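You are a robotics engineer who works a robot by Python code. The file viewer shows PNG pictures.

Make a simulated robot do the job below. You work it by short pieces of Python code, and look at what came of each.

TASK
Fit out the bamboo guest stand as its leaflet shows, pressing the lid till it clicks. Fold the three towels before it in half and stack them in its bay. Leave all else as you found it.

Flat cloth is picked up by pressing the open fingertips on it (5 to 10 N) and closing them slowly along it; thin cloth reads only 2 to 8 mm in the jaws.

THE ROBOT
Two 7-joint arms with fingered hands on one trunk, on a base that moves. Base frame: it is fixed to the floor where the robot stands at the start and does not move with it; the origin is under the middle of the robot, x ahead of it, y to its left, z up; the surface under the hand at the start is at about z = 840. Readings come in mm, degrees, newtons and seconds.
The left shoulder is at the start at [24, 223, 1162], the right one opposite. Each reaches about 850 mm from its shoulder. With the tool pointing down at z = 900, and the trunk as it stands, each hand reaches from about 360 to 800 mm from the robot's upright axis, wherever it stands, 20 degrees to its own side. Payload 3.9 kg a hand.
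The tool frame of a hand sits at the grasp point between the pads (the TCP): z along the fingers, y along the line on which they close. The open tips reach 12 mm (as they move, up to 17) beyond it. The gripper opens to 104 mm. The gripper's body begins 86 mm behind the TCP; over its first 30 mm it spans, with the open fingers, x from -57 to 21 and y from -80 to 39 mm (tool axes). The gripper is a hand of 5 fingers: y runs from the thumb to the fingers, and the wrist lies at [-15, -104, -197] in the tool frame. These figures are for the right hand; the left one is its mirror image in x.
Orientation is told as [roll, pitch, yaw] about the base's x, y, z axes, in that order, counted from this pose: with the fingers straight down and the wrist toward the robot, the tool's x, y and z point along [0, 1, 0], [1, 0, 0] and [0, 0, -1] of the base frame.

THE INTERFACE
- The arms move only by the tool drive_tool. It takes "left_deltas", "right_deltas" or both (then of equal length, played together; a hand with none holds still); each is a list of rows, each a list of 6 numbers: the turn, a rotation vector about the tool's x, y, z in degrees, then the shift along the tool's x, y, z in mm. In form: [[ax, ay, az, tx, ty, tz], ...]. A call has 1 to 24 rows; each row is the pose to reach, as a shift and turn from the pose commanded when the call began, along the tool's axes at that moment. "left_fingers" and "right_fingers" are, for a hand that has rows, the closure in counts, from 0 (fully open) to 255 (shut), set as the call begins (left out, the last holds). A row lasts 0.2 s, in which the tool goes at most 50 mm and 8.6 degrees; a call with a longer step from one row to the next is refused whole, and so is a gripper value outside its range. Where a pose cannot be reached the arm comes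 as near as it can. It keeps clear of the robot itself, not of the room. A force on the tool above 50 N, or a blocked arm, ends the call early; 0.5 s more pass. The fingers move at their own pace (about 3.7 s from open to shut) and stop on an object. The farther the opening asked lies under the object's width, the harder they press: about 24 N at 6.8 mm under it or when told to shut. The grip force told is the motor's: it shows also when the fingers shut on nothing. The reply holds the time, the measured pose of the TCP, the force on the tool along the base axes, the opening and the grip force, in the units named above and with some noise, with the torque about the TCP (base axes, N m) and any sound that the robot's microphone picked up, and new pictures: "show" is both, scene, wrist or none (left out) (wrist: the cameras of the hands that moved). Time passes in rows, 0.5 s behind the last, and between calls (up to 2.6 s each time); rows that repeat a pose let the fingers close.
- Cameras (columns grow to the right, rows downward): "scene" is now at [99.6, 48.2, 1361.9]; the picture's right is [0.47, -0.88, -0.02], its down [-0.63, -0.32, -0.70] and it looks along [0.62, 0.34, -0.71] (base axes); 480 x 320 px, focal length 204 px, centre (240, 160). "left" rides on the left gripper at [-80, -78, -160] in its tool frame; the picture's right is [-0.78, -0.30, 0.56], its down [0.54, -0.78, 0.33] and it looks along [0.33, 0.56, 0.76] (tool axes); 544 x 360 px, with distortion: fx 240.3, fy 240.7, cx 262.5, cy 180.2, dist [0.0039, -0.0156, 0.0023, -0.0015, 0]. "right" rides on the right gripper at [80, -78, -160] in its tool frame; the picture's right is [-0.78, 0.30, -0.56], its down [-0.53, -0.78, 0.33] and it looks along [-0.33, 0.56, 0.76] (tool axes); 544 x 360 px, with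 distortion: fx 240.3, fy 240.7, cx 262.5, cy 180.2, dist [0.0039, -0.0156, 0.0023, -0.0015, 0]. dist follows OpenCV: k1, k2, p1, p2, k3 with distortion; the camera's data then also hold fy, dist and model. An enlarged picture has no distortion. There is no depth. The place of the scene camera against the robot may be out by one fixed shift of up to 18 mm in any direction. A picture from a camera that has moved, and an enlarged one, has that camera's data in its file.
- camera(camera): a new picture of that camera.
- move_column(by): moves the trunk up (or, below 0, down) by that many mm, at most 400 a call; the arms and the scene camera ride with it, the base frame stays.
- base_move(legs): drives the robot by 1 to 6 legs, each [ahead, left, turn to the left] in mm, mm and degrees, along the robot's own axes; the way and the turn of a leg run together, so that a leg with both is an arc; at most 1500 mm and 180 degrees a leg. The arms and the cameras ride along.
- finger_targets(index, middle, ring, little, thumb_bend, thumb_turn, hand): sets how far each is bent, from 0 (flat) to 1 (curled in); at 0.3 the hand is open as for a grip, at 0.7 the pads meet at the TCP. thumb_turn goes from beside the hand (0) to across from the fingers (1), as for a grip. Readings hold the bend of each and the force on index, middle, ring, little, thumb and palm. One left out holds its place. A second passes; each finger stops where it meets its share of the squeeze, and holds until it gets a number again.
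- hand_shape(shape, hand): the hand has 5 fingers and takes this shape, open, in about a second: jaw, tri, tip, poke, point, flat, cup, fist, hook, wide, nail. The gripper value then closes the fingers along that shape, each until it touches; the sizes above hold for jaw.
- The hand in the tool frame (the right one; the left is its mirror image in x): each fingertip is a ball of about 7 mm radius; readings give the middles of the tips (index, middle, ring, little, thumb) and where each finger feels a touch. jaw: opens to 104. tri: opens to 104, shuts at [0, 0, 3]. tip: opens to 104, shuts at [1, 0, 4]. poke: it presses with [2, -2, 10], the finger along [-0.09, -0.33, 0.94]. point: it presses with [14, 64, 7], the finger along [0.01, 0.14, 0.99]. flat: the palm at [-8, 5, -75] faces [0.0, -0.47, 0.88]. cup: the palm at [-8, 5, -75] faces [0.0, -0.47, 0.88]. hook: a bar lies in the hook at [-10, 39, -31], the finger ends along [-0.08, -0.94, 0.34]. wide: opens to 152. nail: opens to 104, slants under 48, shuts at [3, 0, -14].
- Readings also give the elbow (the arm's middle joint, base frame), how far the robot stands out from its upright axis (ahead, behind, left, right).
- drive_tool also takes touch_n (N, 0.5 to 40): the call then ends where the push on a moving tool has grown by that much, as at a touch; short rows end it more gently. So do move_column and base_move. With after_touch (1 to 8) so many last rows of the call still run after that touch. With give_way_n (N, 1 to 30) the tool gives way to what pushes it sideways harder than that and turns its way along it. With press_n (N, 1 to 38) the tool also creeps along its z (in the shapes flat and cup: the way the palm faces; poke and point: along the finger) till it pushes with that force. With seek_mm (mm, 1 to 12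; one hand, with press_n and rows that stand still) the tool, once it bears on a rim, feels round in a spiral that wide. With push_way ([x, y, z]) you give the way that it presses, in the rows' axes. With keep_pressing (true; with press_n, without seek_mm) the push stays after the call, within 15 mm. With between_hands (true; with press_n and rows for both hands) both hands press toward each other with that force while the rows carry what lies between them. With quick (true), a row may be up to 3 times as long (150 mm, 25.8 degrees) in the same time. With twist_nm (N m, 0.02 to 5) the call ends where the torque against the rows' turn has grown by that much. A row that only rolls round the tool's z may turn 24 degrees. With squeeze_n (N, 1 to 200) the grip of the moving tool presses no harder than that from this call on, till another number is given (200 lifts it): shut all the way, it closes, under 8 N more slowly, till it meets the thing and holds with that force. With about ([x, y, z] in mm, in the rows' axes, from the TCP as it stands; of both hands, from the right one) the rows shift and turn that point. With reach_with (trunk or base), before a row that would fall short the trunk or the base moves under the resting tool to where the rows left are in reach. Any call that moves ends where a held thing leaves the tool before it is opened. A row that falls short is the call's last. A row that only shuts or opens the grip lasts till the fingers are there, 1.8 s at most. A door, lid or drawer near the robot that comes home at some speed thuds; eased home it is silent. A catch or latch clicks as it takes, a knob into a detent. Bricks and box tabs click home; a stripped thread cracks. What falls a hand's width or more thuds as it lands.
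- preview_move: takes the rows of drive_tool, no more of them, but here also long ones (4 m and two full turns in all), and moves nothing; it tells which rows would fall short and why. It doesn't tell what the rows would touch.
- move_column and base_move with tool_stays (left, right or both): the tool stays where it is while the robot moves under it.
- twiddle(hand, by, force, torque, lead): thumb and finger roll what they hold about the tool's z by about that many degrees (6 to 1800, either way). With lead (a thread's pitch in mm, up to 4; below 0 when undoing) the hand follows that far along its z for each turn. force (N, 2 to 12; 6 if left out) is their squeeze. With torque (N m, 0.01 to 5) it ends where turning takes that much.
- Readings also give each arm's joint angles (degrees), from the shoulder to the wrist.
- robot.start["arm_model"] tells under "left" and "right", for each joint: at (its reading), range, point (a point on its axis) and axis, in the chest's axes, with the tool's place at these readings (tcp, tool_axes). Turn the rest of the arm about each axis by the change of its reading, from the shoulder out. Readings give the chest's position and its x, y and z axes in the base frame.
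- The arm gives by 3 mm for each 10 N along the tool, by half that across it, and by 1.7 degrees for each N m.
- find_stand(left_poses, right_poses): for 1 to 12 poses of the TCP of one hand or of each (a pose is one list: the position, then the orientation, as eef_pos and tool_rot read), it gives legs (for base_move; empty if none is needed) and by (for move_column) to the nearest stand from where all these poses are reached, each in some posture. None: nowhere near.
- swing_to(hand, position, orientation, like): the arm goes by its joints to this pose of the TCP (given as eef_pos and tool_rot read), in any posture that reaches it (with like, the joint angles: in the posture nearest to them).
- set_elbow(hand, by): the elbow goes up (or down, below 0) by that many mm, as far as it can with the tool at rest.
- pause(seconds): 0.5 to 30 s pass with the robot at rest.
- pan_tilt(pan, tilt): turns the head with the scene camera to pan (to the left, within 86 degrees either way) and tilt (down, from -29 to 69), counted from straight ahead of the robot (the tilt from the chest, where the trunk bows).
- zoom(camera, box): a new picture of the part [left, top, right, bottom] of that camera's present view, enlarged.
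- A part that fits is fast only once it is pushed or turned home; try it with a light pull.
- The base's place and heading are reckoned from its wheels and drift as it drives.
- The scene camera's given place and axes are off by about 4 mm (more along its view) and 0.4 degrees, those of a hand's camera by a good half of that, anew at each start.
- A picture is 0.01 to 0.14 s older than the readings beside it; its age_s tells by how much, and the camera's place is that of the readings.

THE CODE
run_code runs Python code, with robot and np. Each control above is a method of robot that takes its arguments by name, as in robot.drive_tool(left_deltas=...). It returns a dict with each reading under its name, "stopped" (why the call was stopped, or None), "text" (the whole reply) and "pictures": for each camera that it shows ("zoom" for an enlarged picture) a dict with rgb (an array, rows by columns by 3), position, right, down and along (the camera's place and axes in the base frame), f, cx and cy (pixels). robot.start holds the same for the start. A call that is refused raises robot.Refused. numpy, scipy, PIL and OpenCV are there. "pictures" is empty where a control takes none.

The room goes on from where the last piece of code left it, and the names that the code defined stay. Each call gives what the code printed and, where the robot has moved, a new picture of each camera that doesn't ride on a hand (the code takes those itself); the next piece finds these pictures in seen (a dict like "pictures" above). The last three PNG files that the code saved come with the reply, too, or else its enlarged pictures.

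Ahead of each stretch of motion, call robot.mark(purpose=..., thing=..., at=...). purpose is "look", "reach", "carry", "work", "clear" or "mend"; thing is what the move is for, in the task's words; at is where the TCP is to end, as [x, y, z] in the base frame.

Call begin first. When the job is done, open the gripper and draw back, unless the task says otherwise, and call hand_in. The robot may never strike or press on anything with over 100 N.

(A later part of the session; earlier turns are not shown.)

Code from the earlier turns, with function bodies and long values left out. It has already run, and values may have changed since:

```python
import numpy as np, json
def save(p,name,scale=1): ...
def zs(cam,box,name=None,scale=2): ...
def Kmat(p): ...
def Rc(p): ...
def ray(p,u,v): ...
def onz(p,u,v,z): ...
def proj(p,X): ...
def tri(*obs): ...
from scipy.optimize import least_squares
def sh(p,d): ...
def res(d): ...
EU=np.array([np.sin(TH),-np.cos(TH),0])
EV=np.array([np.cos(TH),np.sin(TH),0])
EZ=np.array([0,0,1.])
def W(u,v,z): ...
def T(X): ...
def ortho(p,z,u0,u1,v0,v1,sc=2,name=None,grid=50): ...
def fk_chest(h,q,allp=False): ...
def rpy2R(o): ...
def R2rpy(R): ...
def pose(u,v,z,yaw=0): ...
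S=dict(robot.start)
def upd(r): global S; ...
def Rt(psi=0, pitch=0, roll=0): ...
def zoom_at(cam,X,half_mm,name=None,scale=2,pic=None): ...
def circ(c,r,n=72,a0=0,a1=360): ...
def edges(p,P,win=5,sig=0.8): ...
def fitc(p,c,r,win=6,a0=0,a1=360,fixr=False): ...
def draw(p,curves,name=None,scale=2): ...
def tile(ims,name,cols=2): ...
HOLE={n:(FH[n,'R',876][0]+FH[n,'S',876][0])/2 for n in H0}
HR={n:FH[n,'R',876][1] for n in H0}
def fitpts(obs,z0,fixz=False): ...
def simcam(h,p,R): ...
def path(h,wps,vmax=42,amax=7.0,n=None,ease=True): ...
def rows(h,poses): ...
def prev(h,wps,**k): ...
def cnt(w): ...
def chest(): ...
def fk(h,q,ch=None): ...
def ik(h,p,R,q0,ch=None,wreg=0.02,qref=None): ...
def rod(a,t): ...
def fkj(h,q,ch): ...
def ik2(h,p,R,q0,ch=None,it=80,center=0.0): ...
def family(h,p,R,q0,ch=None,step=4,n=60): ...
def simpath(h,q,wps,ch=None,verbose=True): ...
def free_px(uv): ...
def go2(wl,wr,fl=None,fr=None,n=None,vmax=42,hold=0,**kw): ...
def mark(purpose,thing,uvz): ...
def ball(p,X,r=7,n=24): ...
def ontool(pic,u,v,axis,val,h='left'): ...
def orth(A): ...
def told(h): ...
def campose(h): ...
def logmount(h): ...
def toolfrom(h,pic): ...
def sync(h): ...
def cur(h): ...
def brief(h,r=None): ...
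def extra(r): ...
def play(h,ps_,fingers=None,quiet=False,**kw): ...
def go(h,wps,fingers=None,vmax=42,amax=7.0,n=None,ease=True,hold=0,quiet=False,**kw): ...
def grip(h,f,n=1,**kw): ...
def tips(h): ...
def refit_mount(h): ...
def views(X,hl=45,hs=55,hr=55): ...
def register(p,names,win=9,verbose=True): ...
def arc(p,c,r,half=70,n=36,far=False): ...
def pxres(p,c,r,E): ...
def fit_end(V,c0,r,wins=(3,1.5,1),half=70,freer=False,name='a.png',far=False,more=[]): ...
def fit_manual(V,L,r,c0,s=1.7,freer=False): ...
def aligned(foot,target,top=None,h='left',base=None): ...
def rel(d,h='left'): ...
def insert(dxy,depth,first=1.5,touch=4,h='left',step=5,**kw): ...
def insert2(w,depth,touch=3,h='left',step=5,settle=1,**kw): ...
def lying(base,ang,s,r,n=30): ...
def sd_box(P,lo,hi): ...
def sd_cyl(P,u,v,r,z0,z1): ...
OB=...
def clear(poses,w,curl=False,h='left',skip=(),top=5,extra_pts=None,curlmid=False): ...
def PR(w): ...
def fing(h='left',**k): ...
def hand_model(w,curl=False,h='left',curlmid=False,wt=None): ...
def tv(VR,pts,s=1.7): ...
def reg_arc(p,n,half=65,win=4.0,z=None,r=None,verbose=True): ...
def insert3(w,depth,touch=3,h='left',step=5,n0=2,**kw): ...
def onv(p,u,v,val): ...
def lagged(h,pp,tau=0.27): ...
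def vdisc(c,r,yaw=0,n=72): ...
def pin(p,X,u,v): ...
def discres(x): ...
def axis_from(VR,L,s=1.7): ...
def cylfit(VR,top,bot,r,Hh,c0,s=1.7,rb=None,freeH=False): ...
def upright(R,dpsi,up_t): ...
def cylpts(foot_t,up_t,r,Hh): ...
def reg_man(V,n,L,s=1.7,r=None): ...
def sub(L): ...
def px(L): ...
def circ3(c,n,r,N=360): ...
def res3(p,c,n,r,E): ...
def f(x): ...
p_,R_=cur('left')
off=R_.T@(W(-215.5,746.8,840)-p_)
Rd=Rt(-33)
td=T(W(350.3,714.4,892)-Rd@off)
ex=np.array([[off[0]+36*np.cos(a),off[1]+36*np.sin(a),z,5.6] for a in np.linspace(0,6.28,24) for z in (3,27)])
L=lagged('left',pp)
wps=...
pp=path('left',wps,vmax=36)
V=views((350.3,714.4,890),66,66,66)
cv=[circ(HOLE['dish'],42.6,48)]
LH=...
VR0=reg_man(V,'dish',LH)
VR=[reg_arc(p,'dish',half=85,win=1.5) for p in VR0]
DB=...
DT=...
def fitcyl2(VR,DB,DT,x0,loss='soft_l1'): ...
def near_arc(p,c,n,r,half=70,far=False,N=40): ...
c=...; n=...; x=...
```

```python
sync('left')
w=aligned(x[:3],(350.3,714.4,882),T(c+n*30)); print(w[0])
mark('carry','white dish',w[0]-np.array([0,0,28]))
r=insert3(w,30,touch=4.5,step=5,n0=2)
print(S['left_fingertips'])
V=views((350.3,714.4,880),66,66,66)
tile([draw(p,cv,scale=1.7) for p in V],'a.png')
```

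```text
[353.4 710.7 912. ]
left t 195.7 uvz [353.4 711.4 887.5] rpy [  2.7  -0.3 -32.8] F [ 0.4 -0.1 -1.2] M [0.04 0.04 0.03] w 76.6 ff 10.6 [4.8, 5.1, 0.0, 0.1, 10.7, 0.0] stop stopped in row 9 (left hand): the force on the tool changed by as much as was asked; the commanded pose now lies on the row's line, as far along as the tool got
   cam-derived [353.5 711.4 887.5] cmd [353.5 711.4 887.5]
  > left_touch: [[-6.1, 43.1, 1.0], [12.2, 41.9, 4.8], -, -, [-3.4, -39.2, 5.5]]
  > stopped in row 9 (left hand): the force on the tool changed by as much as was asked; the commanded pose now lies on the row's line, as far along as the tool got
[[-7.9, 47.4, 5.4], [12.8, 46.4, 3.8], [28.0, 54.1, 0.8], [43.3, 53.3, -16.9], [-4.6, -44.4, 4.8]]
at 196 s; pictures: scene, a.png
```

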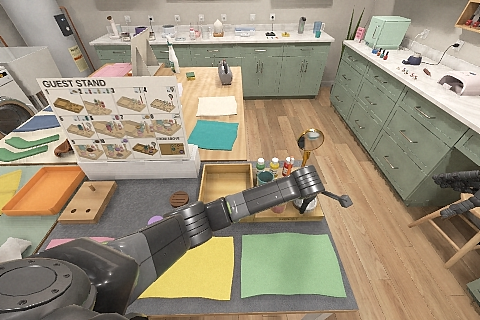

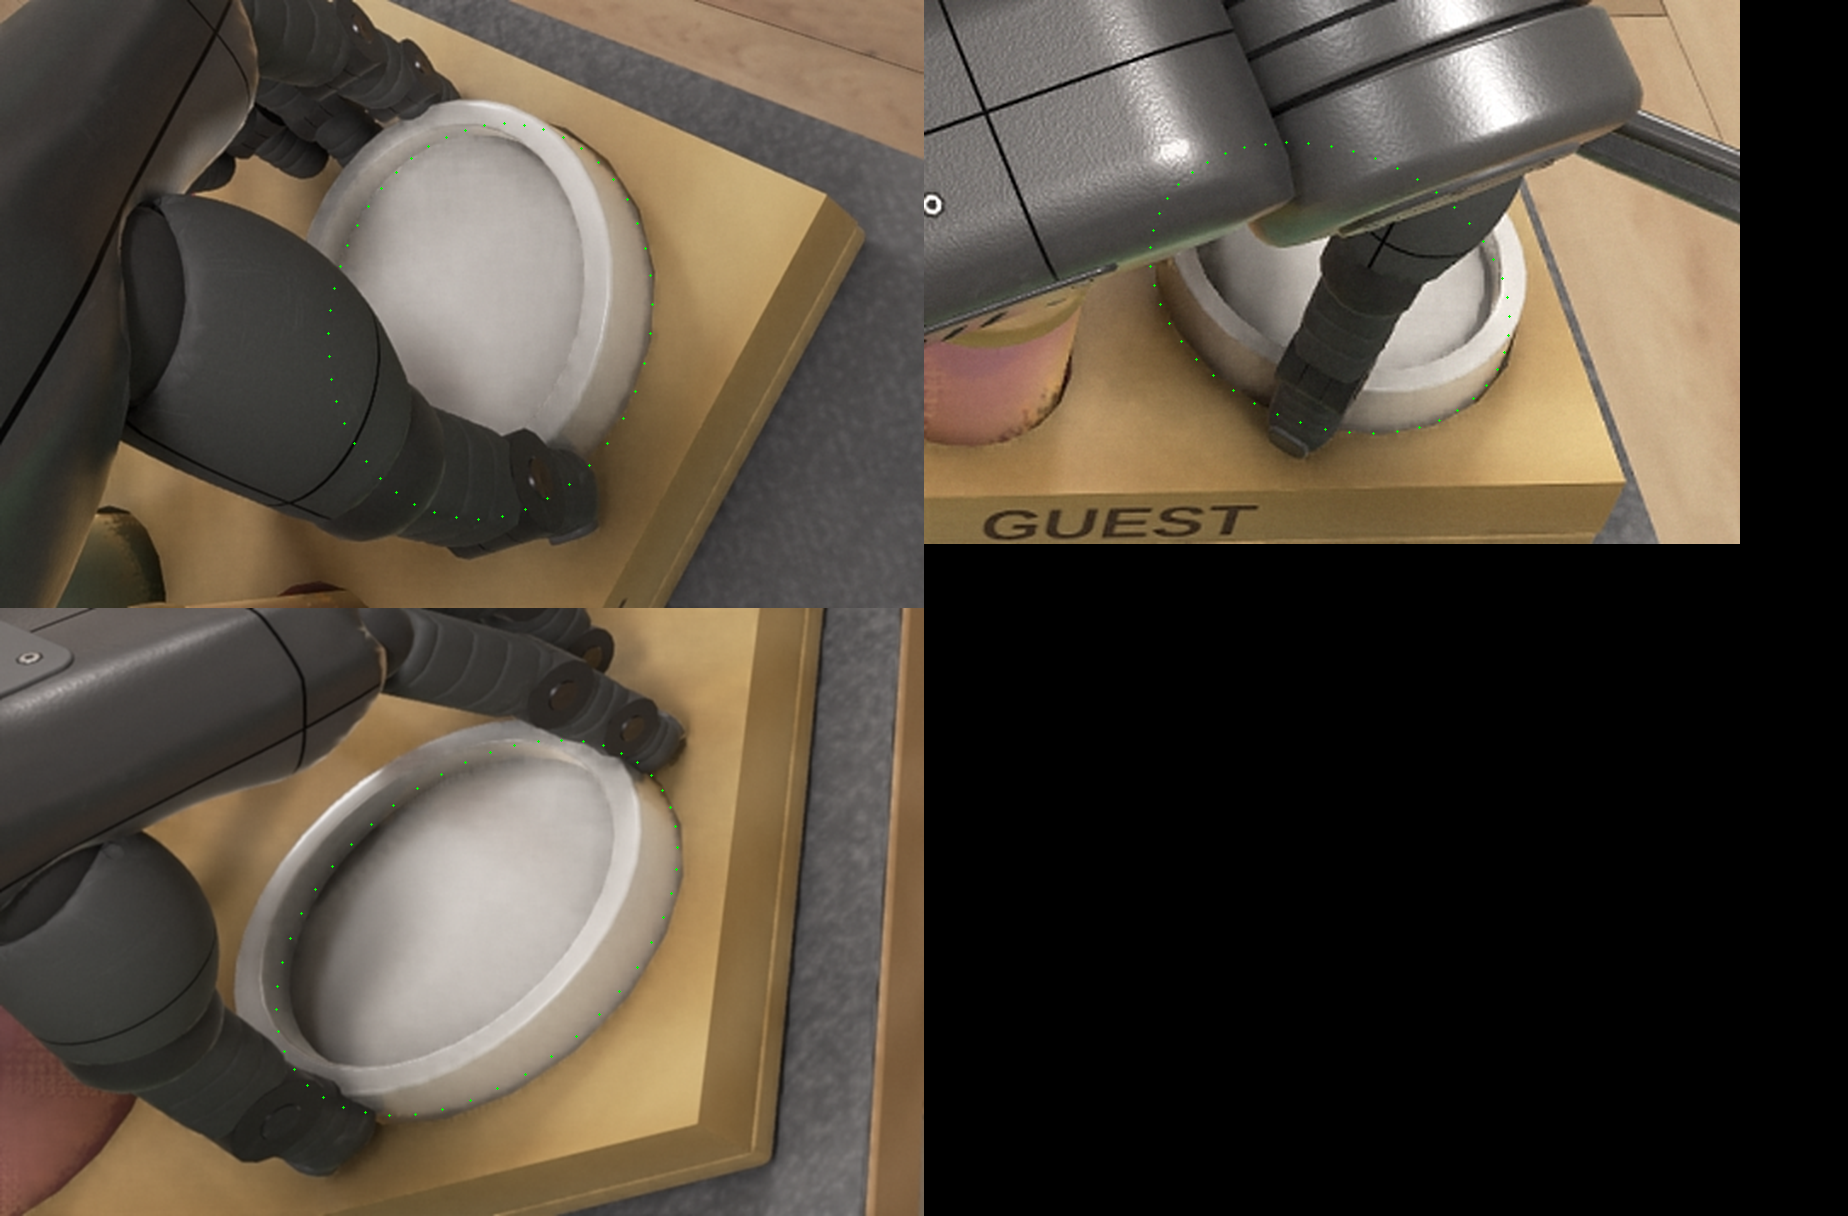

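```python
OB['dish']=('c',350.3,714.4,41.6,854,890)
zd=zoom_at('scene',W(-101,761,850),50)
ortho(zd,855,-150,-50,710,810,6,'a.png',grid=25)
save(zd,'b.png',2)
```

```text
at 196 s; pictures: a.png, b.png
```

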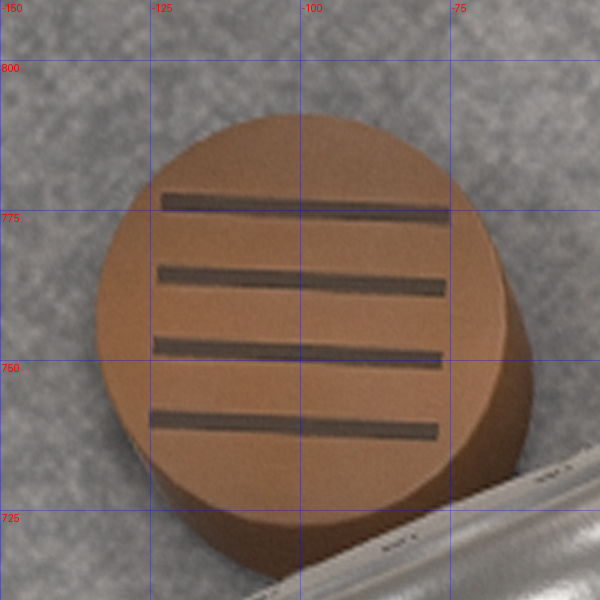

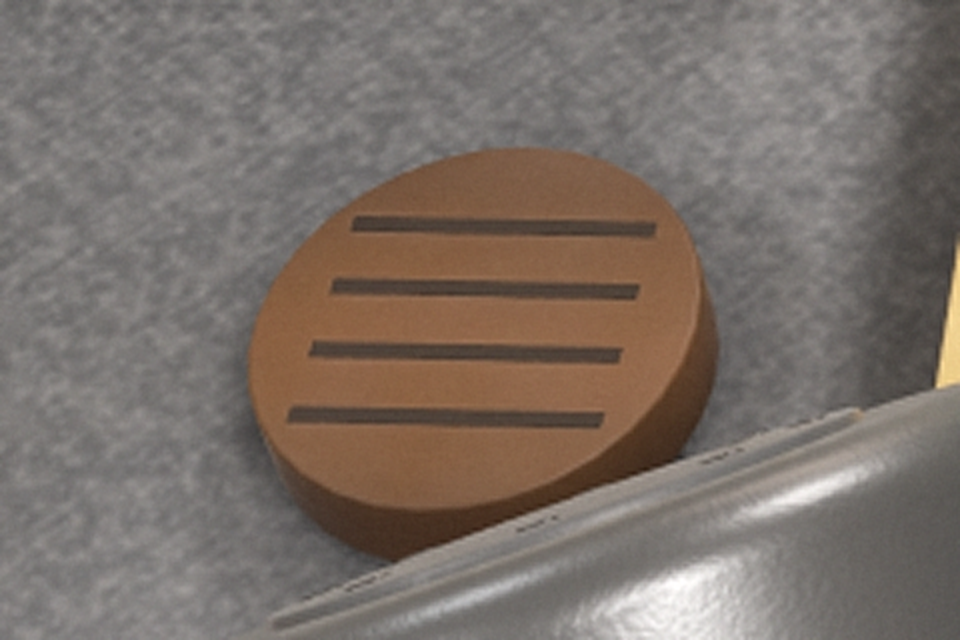

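```python
sync('left'); p_,R_=cur('left')
wps=[((354,710,915),None),((356,690,955),Rt(-33)),((315,635,990),Rt(-35)),((150,640,998),Rt(-36)),((-40,715,975),Rt(-34)),((-100,756,915),Rt(-33))]
pp=[(p_,R_),(p_+EZ*0.5,R_),(p_+EZ*3,R_)]+path('left',wps,vmax=38); print(len(pp))
L=lagged('left',pp)
clear(L,94,skip=('dish','deck'),top=6)
simpath('left',np.array(S['left_joint angles']),[(w[0],w[1] if w[1] is not None else R_) for w in wps]+[((-100,758,853),Rt(-33))])
```

```text
21
clearance [((21.5, 'palm', 25), 'brushhead'), ((25.5, 'little', 0), 'brush'), ((33.5, 'index', 106), 'wallL'), ((36.3, 'index', 0), 'table'), ((36.4, 'thumb', 0), 'jar'), ((41.0, 'little', 124), 'box')]
    (354, 710, 915) [ 45.  13. -50.  85.  14. -80.  43.] err 0.0 elbow [   6.  550. 1046.]
    (356, 690, 955) [ 46.  13. -48.  92.  17. -86.  44.] err 0.0 elbow [   6.  554. 1051.]
    (315, 635, 990) [ 42.  17. -47. 110.  18. -98.  46.] err 0.0 elbow [ -23.  552. 1042.]
    (150, 640, 998) [ 27.  44. -31. 132.  33. -93.  43.] err 0.0 elbow [-193.  531. 1060.]
    (-40, 715, 975) [-28.  73.  19. 122.  57. -55.  25.] err 0.0 elbow [-346.  446. 1181.]
    (-100, 756, 915) [-29.  71.  15. 107.  63. -44.  10.] err 0.0 elbow [-346.  437. 1170.]
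    (-100, 758, 853) [-20.  67.   0. 100.  59. -38.   8.] err 0.0 elbow [-333.  440. 1140.]
at 196 s; pictures: none, as the robot has not moved
```

```python
mark('reach','drain insert',(-100,756,915))
r=play('left',pp,fingers=cnt(92))
print(S['left_joint angles'],T(np.array(S['left_elbow'])))
zl=zoom_at('left',W(-101,760,850),55); zsx=zoom_at('scene',W(-101,760,850),55)
cur_=[circ((-101,761,854),34.2,60)]
zj=zoom_at('scene',W(350,714,880),60); zr=zoom_at('right',W(350,714,880),60)
dv=[circ((350.3,714.4,888),41.7,60)]
tile([draw(zl,cur_,scale=1.7),draw(zsx,cur_,scale=1.7),draw(zr,dv,scale=1.7),draw(zj,dv,scale=1.7)],'a.png')
```

```text
left t 200.5 uvz [-102.4  755.1  915.8] rpy [  0.2  -0.1 -33.1] F [ 0.3 -0.2  0.2] M [0.06 0.01 0.03] w 92.0 ff 0.1 [0.0, 0.0, 0.0, 0.0, 0.0, 0.0] stop None
   cam-derived [-102.5  755.1  915.7] cmd [-100.  756.  915.]
[-28.0, 68.9, 15.7, 107.5, 62.0, -46.2, 9.5] [-348.6  433.3 1159. ]
at 201 s; pictures: scene, a.png
```

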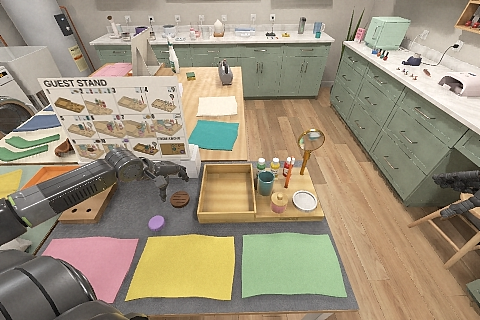

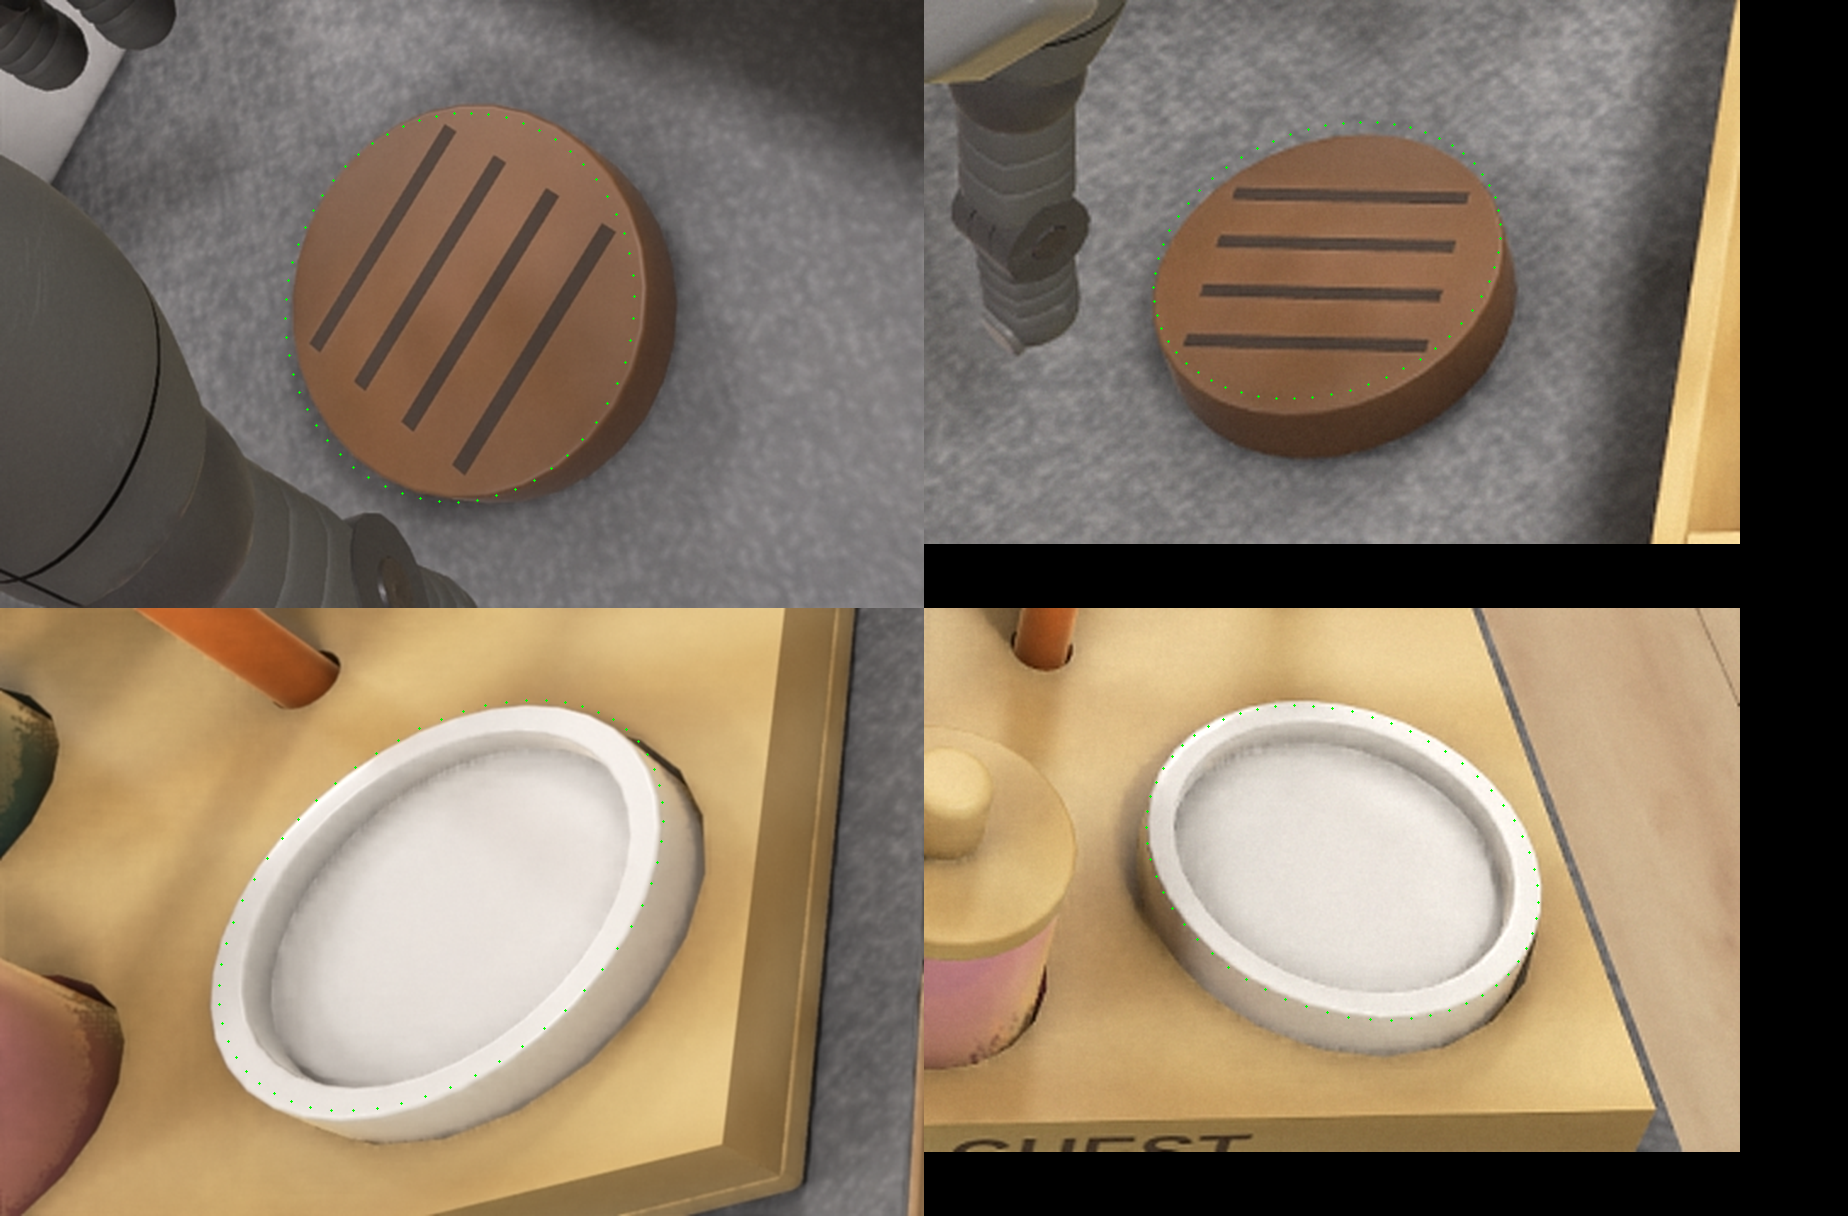

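```python
for z in (852,854,856): print(z,fitc(zl,(-99.5,760.5+(854-z)*0.5,z),34.2,win=5,a0=20,a1=230))
Q=np.array([T(onz(zl,u/1.7,v/1.7,840))[:2] for u,v in [(645,195),(668,245),(677,305),(668,370),(640,428),(600,470),(560,490)]])
f_=least_squares(lambda x:np.linalg.norm(Q-x[:2],axis=1)-34.2,[-100,760]); print('foot',f_.x,f_.fun.round(1))
Q=np.array([T(onz(zsx,(u-924)/1.7,v/1.7,840))[:2] for u,v in [(1190,410),(1240,448),(1305,459),(1380,447),(1450,410),(1497,355),(1516,290)]])
f_=least_squares(lambda x:np.linalg.norm(Q-x[:2],axis=1)-34.2,[-100,760]); print('foot scene',f_.x,f_.fun.round(1))
for z in (852,854,856): print(z,'scene',fitc(zsx,(-100.5-(854-z)*0.4,758+(854-z)*0.8,z),34.2,win=6,a0=10,a1=190))
for z in (887,889,891): print(z,'dish',fitc(zr,(351,713,z),41.7,win=5,a0=90,a1=230),fitc(zj,(351,715,z),41.7,win=5,a0=0,a1=170))
print('inner',fitc(zr,(351,713,889),35.6,win=4,a0=90,a1=230),fitc(zj,(351,715,889),35.6,win=4,a0=0,a1=170))
print('floor', [T(onz(zj,(1330-924)/1.7,(v-608)/1.7,z)) for v,z in ((722,889),(744,883),(744,881))])
```

```text
852 (array([-99.4, 761.2, 852. ]), np.float64(34.652283485913976), 0.08139172453333643)
854 (array([-99.2, 760.2, 854. ]), np.float64(34.341814168320454), 0.08208196641132659)
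856 (array([-99. , 759.1, 856. ]), np.float64(34.0337127674461), 0.08013124939989069)
foot [-98.7 759.2] [ 0.3 -0.  -0.2 -0.1  0.   0.2 -0. ]
foot scene [-99.7 756.4] [ 0.1  0.2 -0.2 -0.1  0.1 -0.1  0.2]
852 scene (array([-100.7,  759. ,  852. ]), np.float64(34.52523634032047), 0.09010992345303848)
854 scene (array([-100. ,  757.5,  854. ]), np.float64(34.40725611764186), 0.08952554023352732)
856 scene (array([-99.3, 756. , 856. ]), np.float64(34.30634666311307), 0.08272841532501118)
887 dish (array([348.8, 713.8, 887. ]), np.float64(41.78480430441099), 0.0704661894115226) (array([351.7, 716.2, 887. ]), np.float64(41.976243606088794), 0.06527396344920788)
889 dish (array([350.1, 712.4, 889. ]), np.float64(41.69661458129777), 0.04964685286023496) (array([350.8, 714.7, 889. ]), np.float64(41.84046218788158), 0.047167122198871425)
891 dish (array([351.6, 711.2, 891. ]), np.float64(41.497281732503495), 0.044616143684862664) (array([350. , 713.3, 891. ]), np.float64(41.68585269307147), 0.04665608525908027)
inner (array([349.4, 713.2, 889. ]), np.float64(34.922239559061474), 0.09529021193496234) (array([350.8, 714.6, 889. ]), np.float64(36.322249144768946), 0.08869008801881151)
floor [array([356.9, 750.5, 889. ]), array([357.8, 748.9, 883. ]), array([358.7, 750.5, 881. ])]
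at 201 s; pictures: none, as the robot has not moved
```

```python
Rg=Rt(-33); c=W(-99,759,856); tcp=T(c-Rg@np.array([2.0,1.5,0])); print(tcp)
mark('reach','drain insert',tcp)
sync('left')
r=go('left',[((tcp[0],tcp[1],880),Rg),(tcp,Rg)],fingers=cnt(78),n=5)
print(S['left_fingertips'])
zl=zoom_at('left',W(-99,759,850),58); zsx=zoom_at('scene',W(-99,759,850),58)
tp=tips('left'); print([(T(t).round(1),round(float(np.linalg.norm(T(t)[:2]-[-99,759])-41.2),1)) for t in tp])
cur_=[circ((-99,759,855.5),34.2,60)]
tile([draw(zl,cur_,scale=1.7),draw(zsx,cur_,scale=1.7)],'a.png')
```

```text
[-98.1 756.7 856. ]
left t 202.7 uvz [-95.8 756.4 855.6] rpy [ -0.2  -0.2 -33. ] F [0.3 0.1 0. ] M [0.03 0.02 0.02] w 79.4 ff 0.1 [0.0, 0.1, 0.0, 0.0, 0.0, 0.1] stop None
   cam-derived [-95.9 756.4 855.5] cmd [-98.1 756.7 856. ]
[[-5.9, 45.8, 3.7], [10.8, 46.0, 3.5], [27.6, 46.3, -0.3], [42.4, 47.9, -14.9], [-0.2, -47.4, 2.4]]
[(array([-66. , 791.5, 852. ]), 5.2), (array([-79.9, 800.8, 852.2]), 4.8), (array([-93.8, 810.2, 855.9]), 10.3), (array([-105.4,  819.6,  870.5]), 19.7), (array([-121.6,  716.5,  852.9]), 6.9)]
at 203 s; pictures: scene, a.png
```

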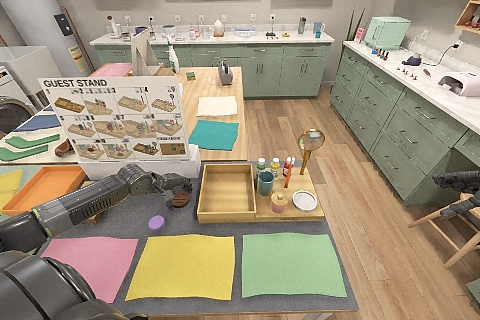

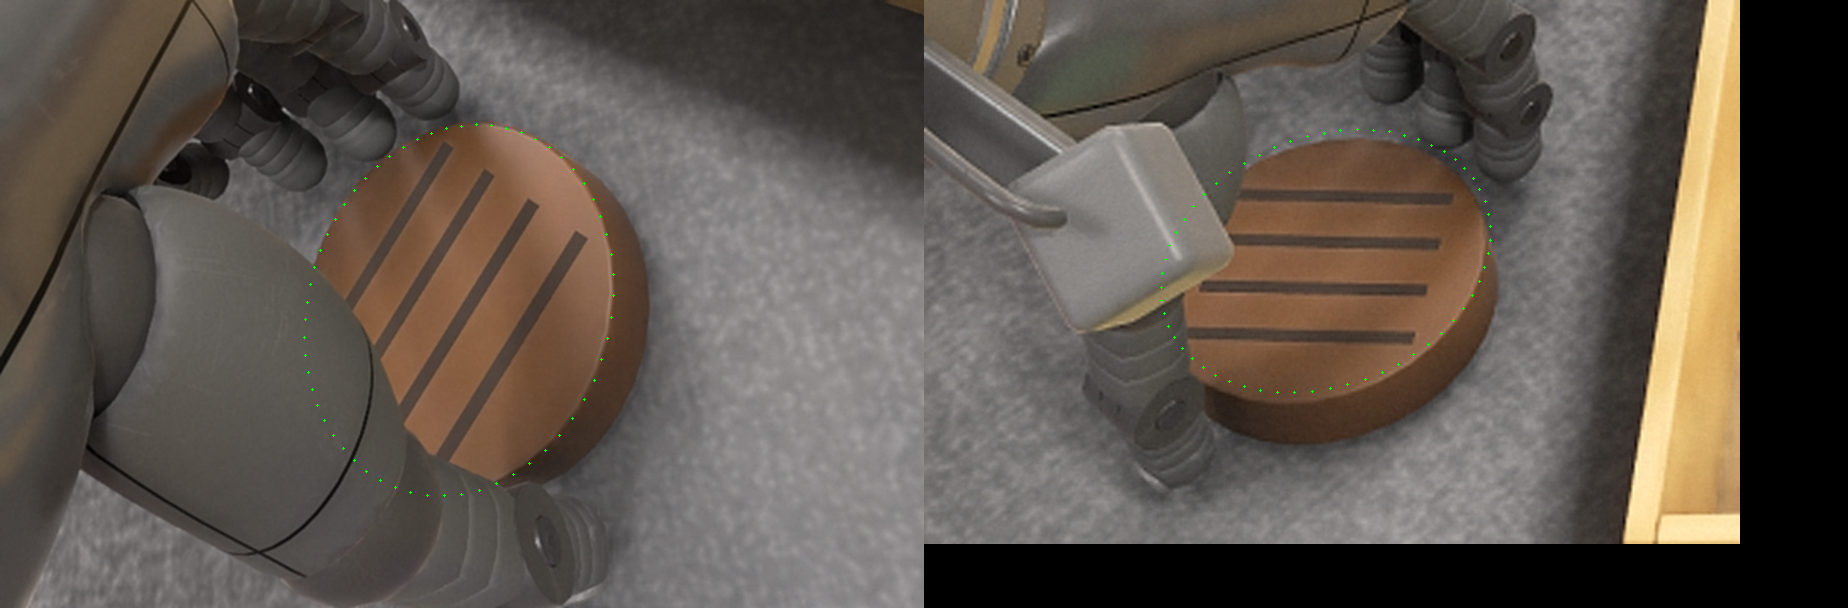

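```python
r=fing(index=.65,middle=.65,thumb_bend=.65)
zl=zoom_at('left',W(-99,759,850),58); zsx=zoom_at('scene',W(-99,759,850),58)
tp=tips('left'); print([(T(t).round(1)) for t in tp])
tile([draw(zl,cur_,scale=1.7),draw(zsx,cur_,scale=1.7)],'a.png')
cD=fitc(zl,(-99,759.5,855.5),34.2,win=6,a0=-80,a1=100,fixr=True); print(cD)
```

```text
left t 203.9 uvz [-95.6 755.9 856.8] rpy [ -0.2  -0.1 -33. ] F [ 0.1 -1.5  2.5] M [0.03 0.04 0.05] w 60.9 ff 8.4 [4.4, 3.1, 0.0, 0.1, 8.8, 0.0] stop None
  > left_mean force: [-0.57, -0.27, 1.23]
  > left_touch: [[-7.8, 36.2, 5.9], [12.5, 37.5, 7.0], -, -, [0.0, -29.8, 5.7]]
  > right_mean force: [-0.36, 0.32, 1.21]
   bend [0.43, 0.42, 0.4, 0.4, 0.37, 0.99] tips [[-9.7, 41.6, 4.5], [14.5, 42.5, 6.8], [27.6, 46.3, -0.3], [42.4, 47.9, -14.9], [-1.7, -35.1, 5.0]]
[array([-64.9, 785.5, 852.3]), array([-84.7, 799.4, 849.9]), array([-93.6, 809.8, 857. ]), array([-105.2,  819.2,  871.6]), array([-113.4,  725.6,  851.6])]
(array([-96.4, 762.4, 855.5]), 34.2, 0.08010790755178832)
at 204 s; pictures: scene, a.png
```

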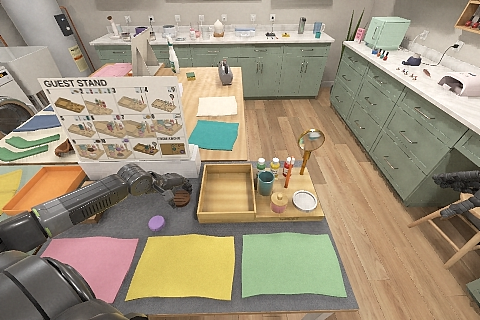

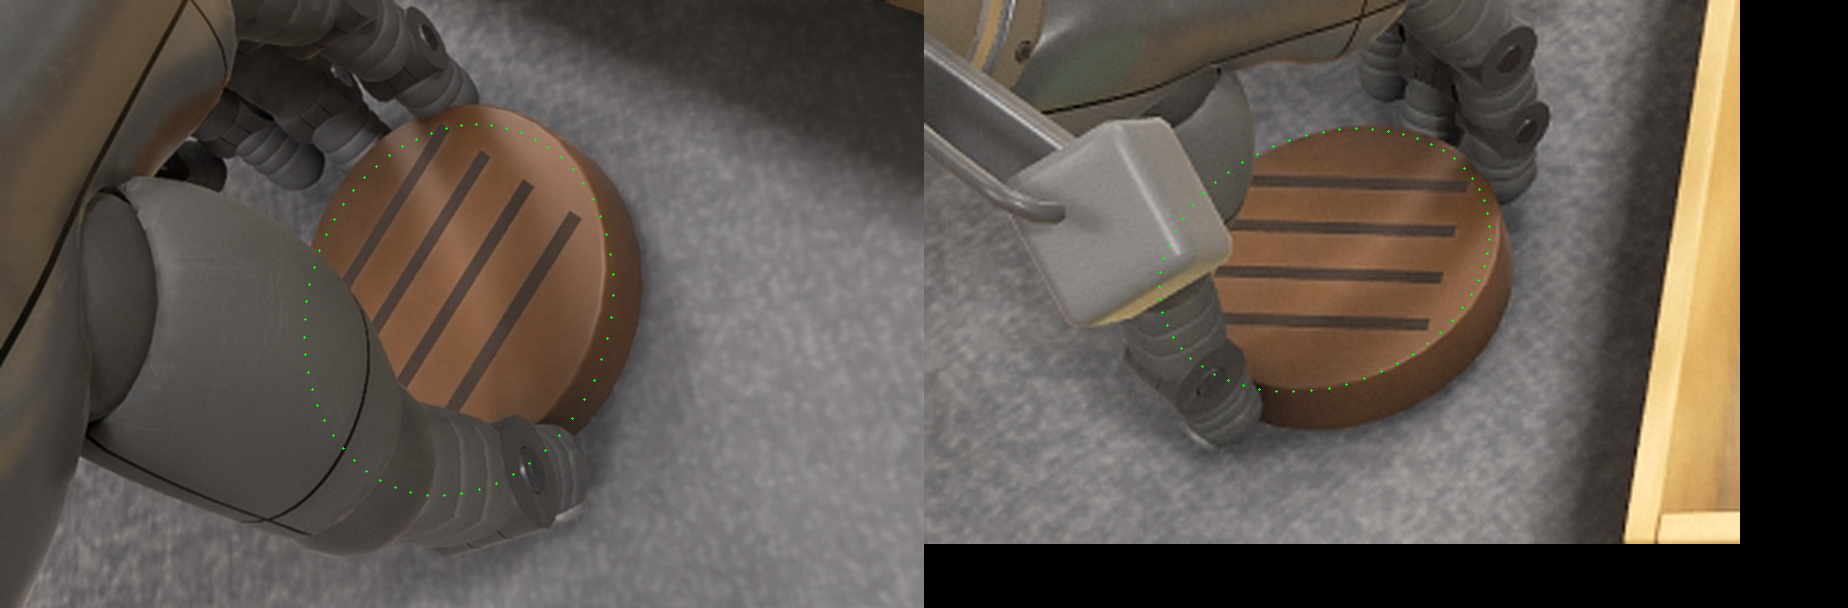

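```python
sync('left'); p_,R_=cur('left'); off=R_.T@(W(-96.6,762,840)-p_); print(off)
Rd=Rt(-30); td=T(W(350,714,902)-Rd@off); print(td)
ex=np.array([[off[0]+28*np.cos(a),off[1]+28*np.sin(a),z,6.5] for a in np.linspace(0,6.28,24) for z in (10,)])
wps=[((-96,755,900),None),((-80,735,958),Rt(-33)),((30,675,985),Rt(-35)),((160,630,988),Rt(-36)),((300,620,982),Rt(-35)),((357,668,955),Rt(-32)),(td,Rd)]
pp=path('left',wps,vmax=36); print(len(pp))
clear(lagged('left',pp)[12:],68,skip=('drain','deck','dish'),extra_pts=ex,top=5)
mark('carry','drain insert',td)
r=play('left',pp)
print(S['left_fingertips'],S['left_joint angles'])
V=views((350.3,714.4,897),58,58,56)
cv=[circ((350,714,889),41.7,48)]
tile([draw(p,cv,scale=1.7) for p in V],'a.png')
```

```text
[ 4.1  4.6 16.7]
[351.3 708.  918.7]
19
clearance [((13.8, 'palm', 103), 'brushhead'), ((21.9, 'little', 103), 'brush'), ((29.8, 'held', 85), 'jar'), ((33.8, 'held', 0), 'table'), ((39.5, 'index', 0), 'wallL')]
left t 208.8 uvz [351.9 709.9 916.2] rpy [  0.3  -0.2 -29.9] F [ 0.1 -0.3 -0.3] M [ 0.02 -0.02  0.02] w 60.9 ff 8.8 [4.6, 3.5, 0.0, 0.0, 8.1, 0.0] stop None
   cam-derived [351.8 710.  916.2] cmd [351.3 708.  918.7]
  > left_touch: [[-7.4, 36.5, 5.5], [11.8, 36.9, 7.0], -, -, [0.0, -29.8, 5.2]]
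[[-9.7, 41.6, 4.5], [14.5, 42.5, 6.8], [27.6, 46.3, -0.3], [42.4, 47.9, -14.9], [0.0, -34.3, 4.7]] [43.9, 12.6, -48.8, 85.6, 13.7, -80.5, 45.5]
at 209 s; pictures: scene, a.png
```

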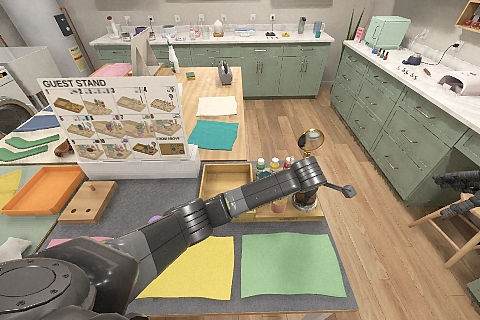

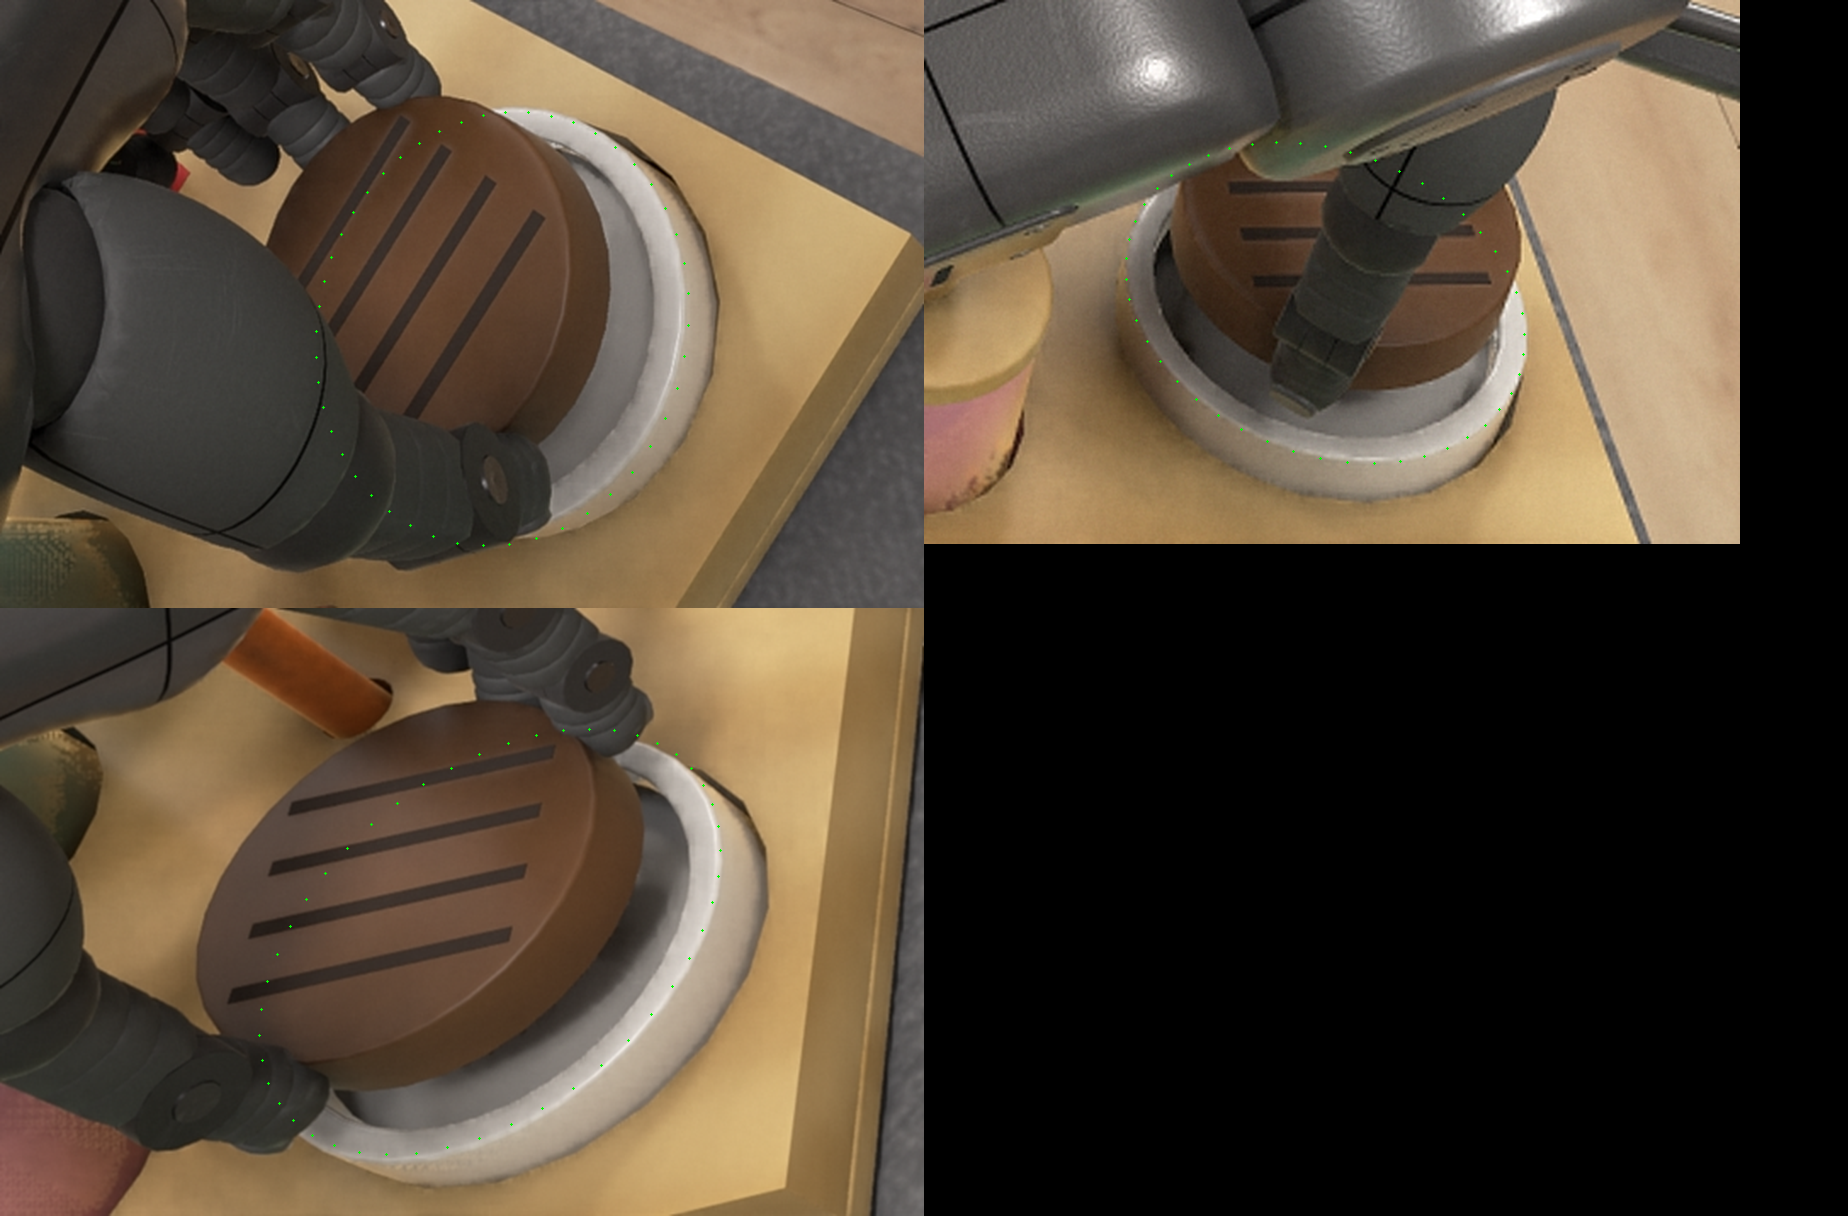

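```python
HOLE['rec']=np.array([350,714,889.]); HR['rec']=35.6
LH=[[(560,148),(595,165),(625,200),(648,255),(655,310),(648,365),(628,415),(595,457),(560,482)],
[(1153,272),(1165,320),(1200,370),(1255,410),(1320,433),(1385,436),(1445,422),(1485,388),(1500,340)],
[(645,784),(675,808),(690,860),(683,915),(655,975),(610,1030),(545,1085),(470,1120),(400,1131),(350,1117)]]
VR0=reg_man(V,'rec',LH)
VR=[reg_arc(p,'rec',half=75,win=1.0) for p in VR0]
DB=px([[(580,175),(600,220),(610,275),(605,335),(585,390),(555,430)],
[(1171,240),(1185,285),(1220,330),(1265,362),(1380,390),(1435,380),(1480,352)],
[(638,800),(643,845),(630,895),(598,950),(550,1005),(490,1052),(420,1083),(360,1091)]])
DT=px([[(268,245),(295,185),(345,125),(400,100),(445,96),(490,108),(565,215),(568,280),(550,350),(520,410)],
[(1521,235),(1510,195),(1510,280),(1470,325),(1400,345)],
[(197,965),(205,910),(245,835),(310,765),(390,720),(480,700),(535,706),(594,790),(585,845),(545,915),(480,985),(400,1040),(335,1060)]])
x,c,n=fitcyl2(VR,DB,DT,[350,716,900,0,0,15.5,34.2])
tile([draw(p,[circ3(c,n,x[6],60),circ3(c+n*x[5],n,x[6],60),circ(HOLE['rec'],35.6,60)],scale=1.7) for p in VR],'a.png')
```

```text
reg [0.6 0.4] 0.35
   reg [ 0.4 -0.3] 0.75
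   reg [ 0.6 -1.9] 0.39
    reg rec [0.3 0.3] 0.1
    reg rec [-0.4  0.2] 0.1
    reg rec [0.1 0. ] 0.15
[350.21 715.08 902.12  -0.02   0.01  15.05  34.23] [-1.3  0.9] res 0.16 1.26
at 209 s; pictures: a.png
```

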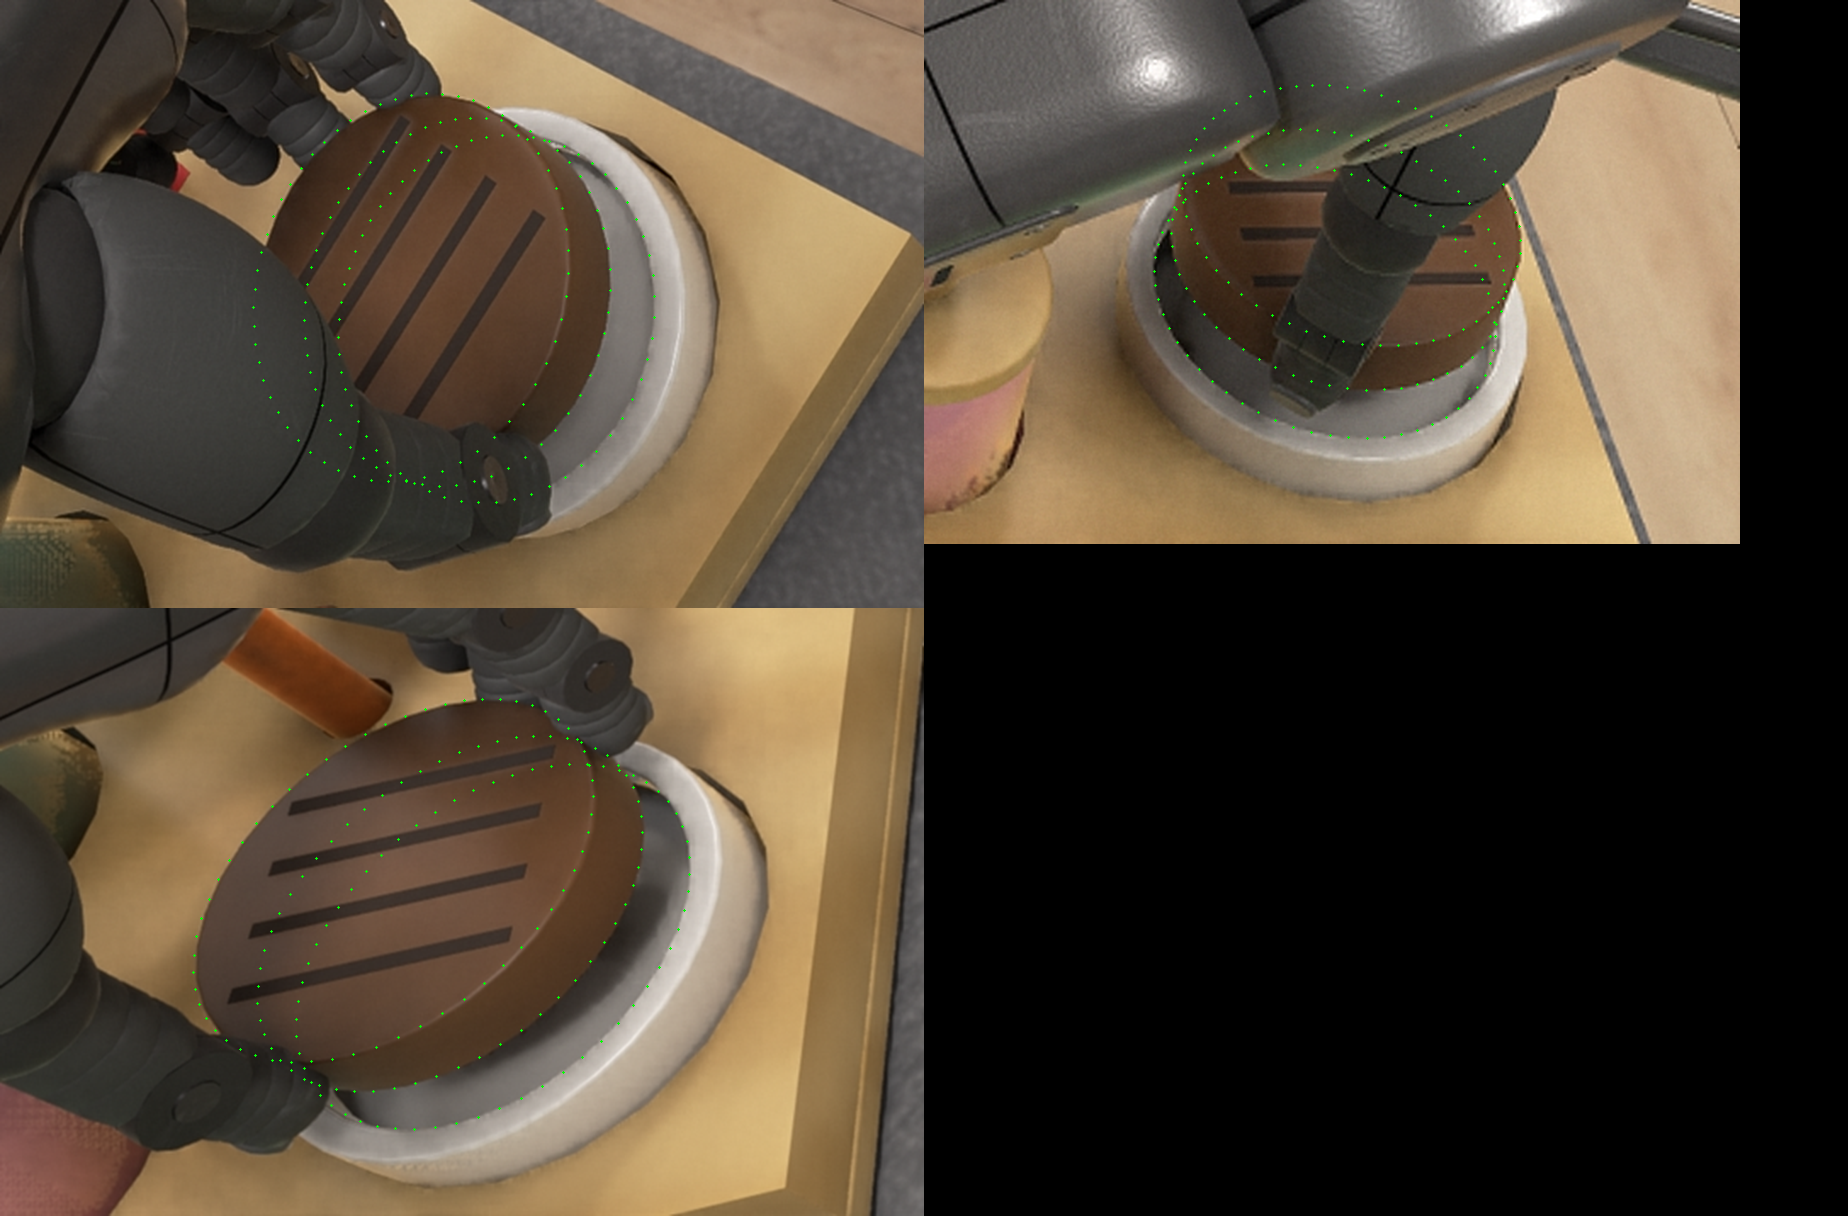

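```python
sync('left')
w=aligned(x[:3],(349.9,713.5,894),T(c+n*30)); print(w[0])
mark('carry','drain insert',w[0]-np.array([0,0,10]))
r=insert3(w,13,touch=4,step=3,n0=2)
print(S['left_fingertips'])
V=views((350.3,714.4,890),58,58,56)
tile([draw(p,[],scale=1.7) for p in V],'a.png')
```

```text
[351.8 708.2 908. ]
left t 210.8 uvz [352.2 708.2 903.7] rpy [  1.6  -0.4 -29.9] F [0.1 0.  0.5] M [ 0.02 -0.03  0.02] w 60.9 ff 8.0 [4.9, 3.6, 0.0, 0.0, 7.8, 0.1] stop stopped in row 7 (left hand): the force on the tool changed by as much as was asked; the commanded pose now lies on the row's line, as far along as the tool got
   cam-derived [352.2 708.2 903.5] cmd [352.2 708.2 903.5]
  > left_touch: [[-7.1, 36.4, 5.4], [11.4, 38.7, 9.3], -, -, [1.0, -28.9, 5.1]]
  > stopped in row 7 (left hand): the force on the tool changed by as much as was asked; the commanded pose now lies on the row's line, as far along as the tool got
[[-9.7, 41.6, 4.5], [14.3, 42.9, 7.4], [27.6, 46.3, -0.3], [42.4, 47.9, -14.9], [0.0, -34.3, 4.7]]
at 211 s; pictures: scene, a.png
```

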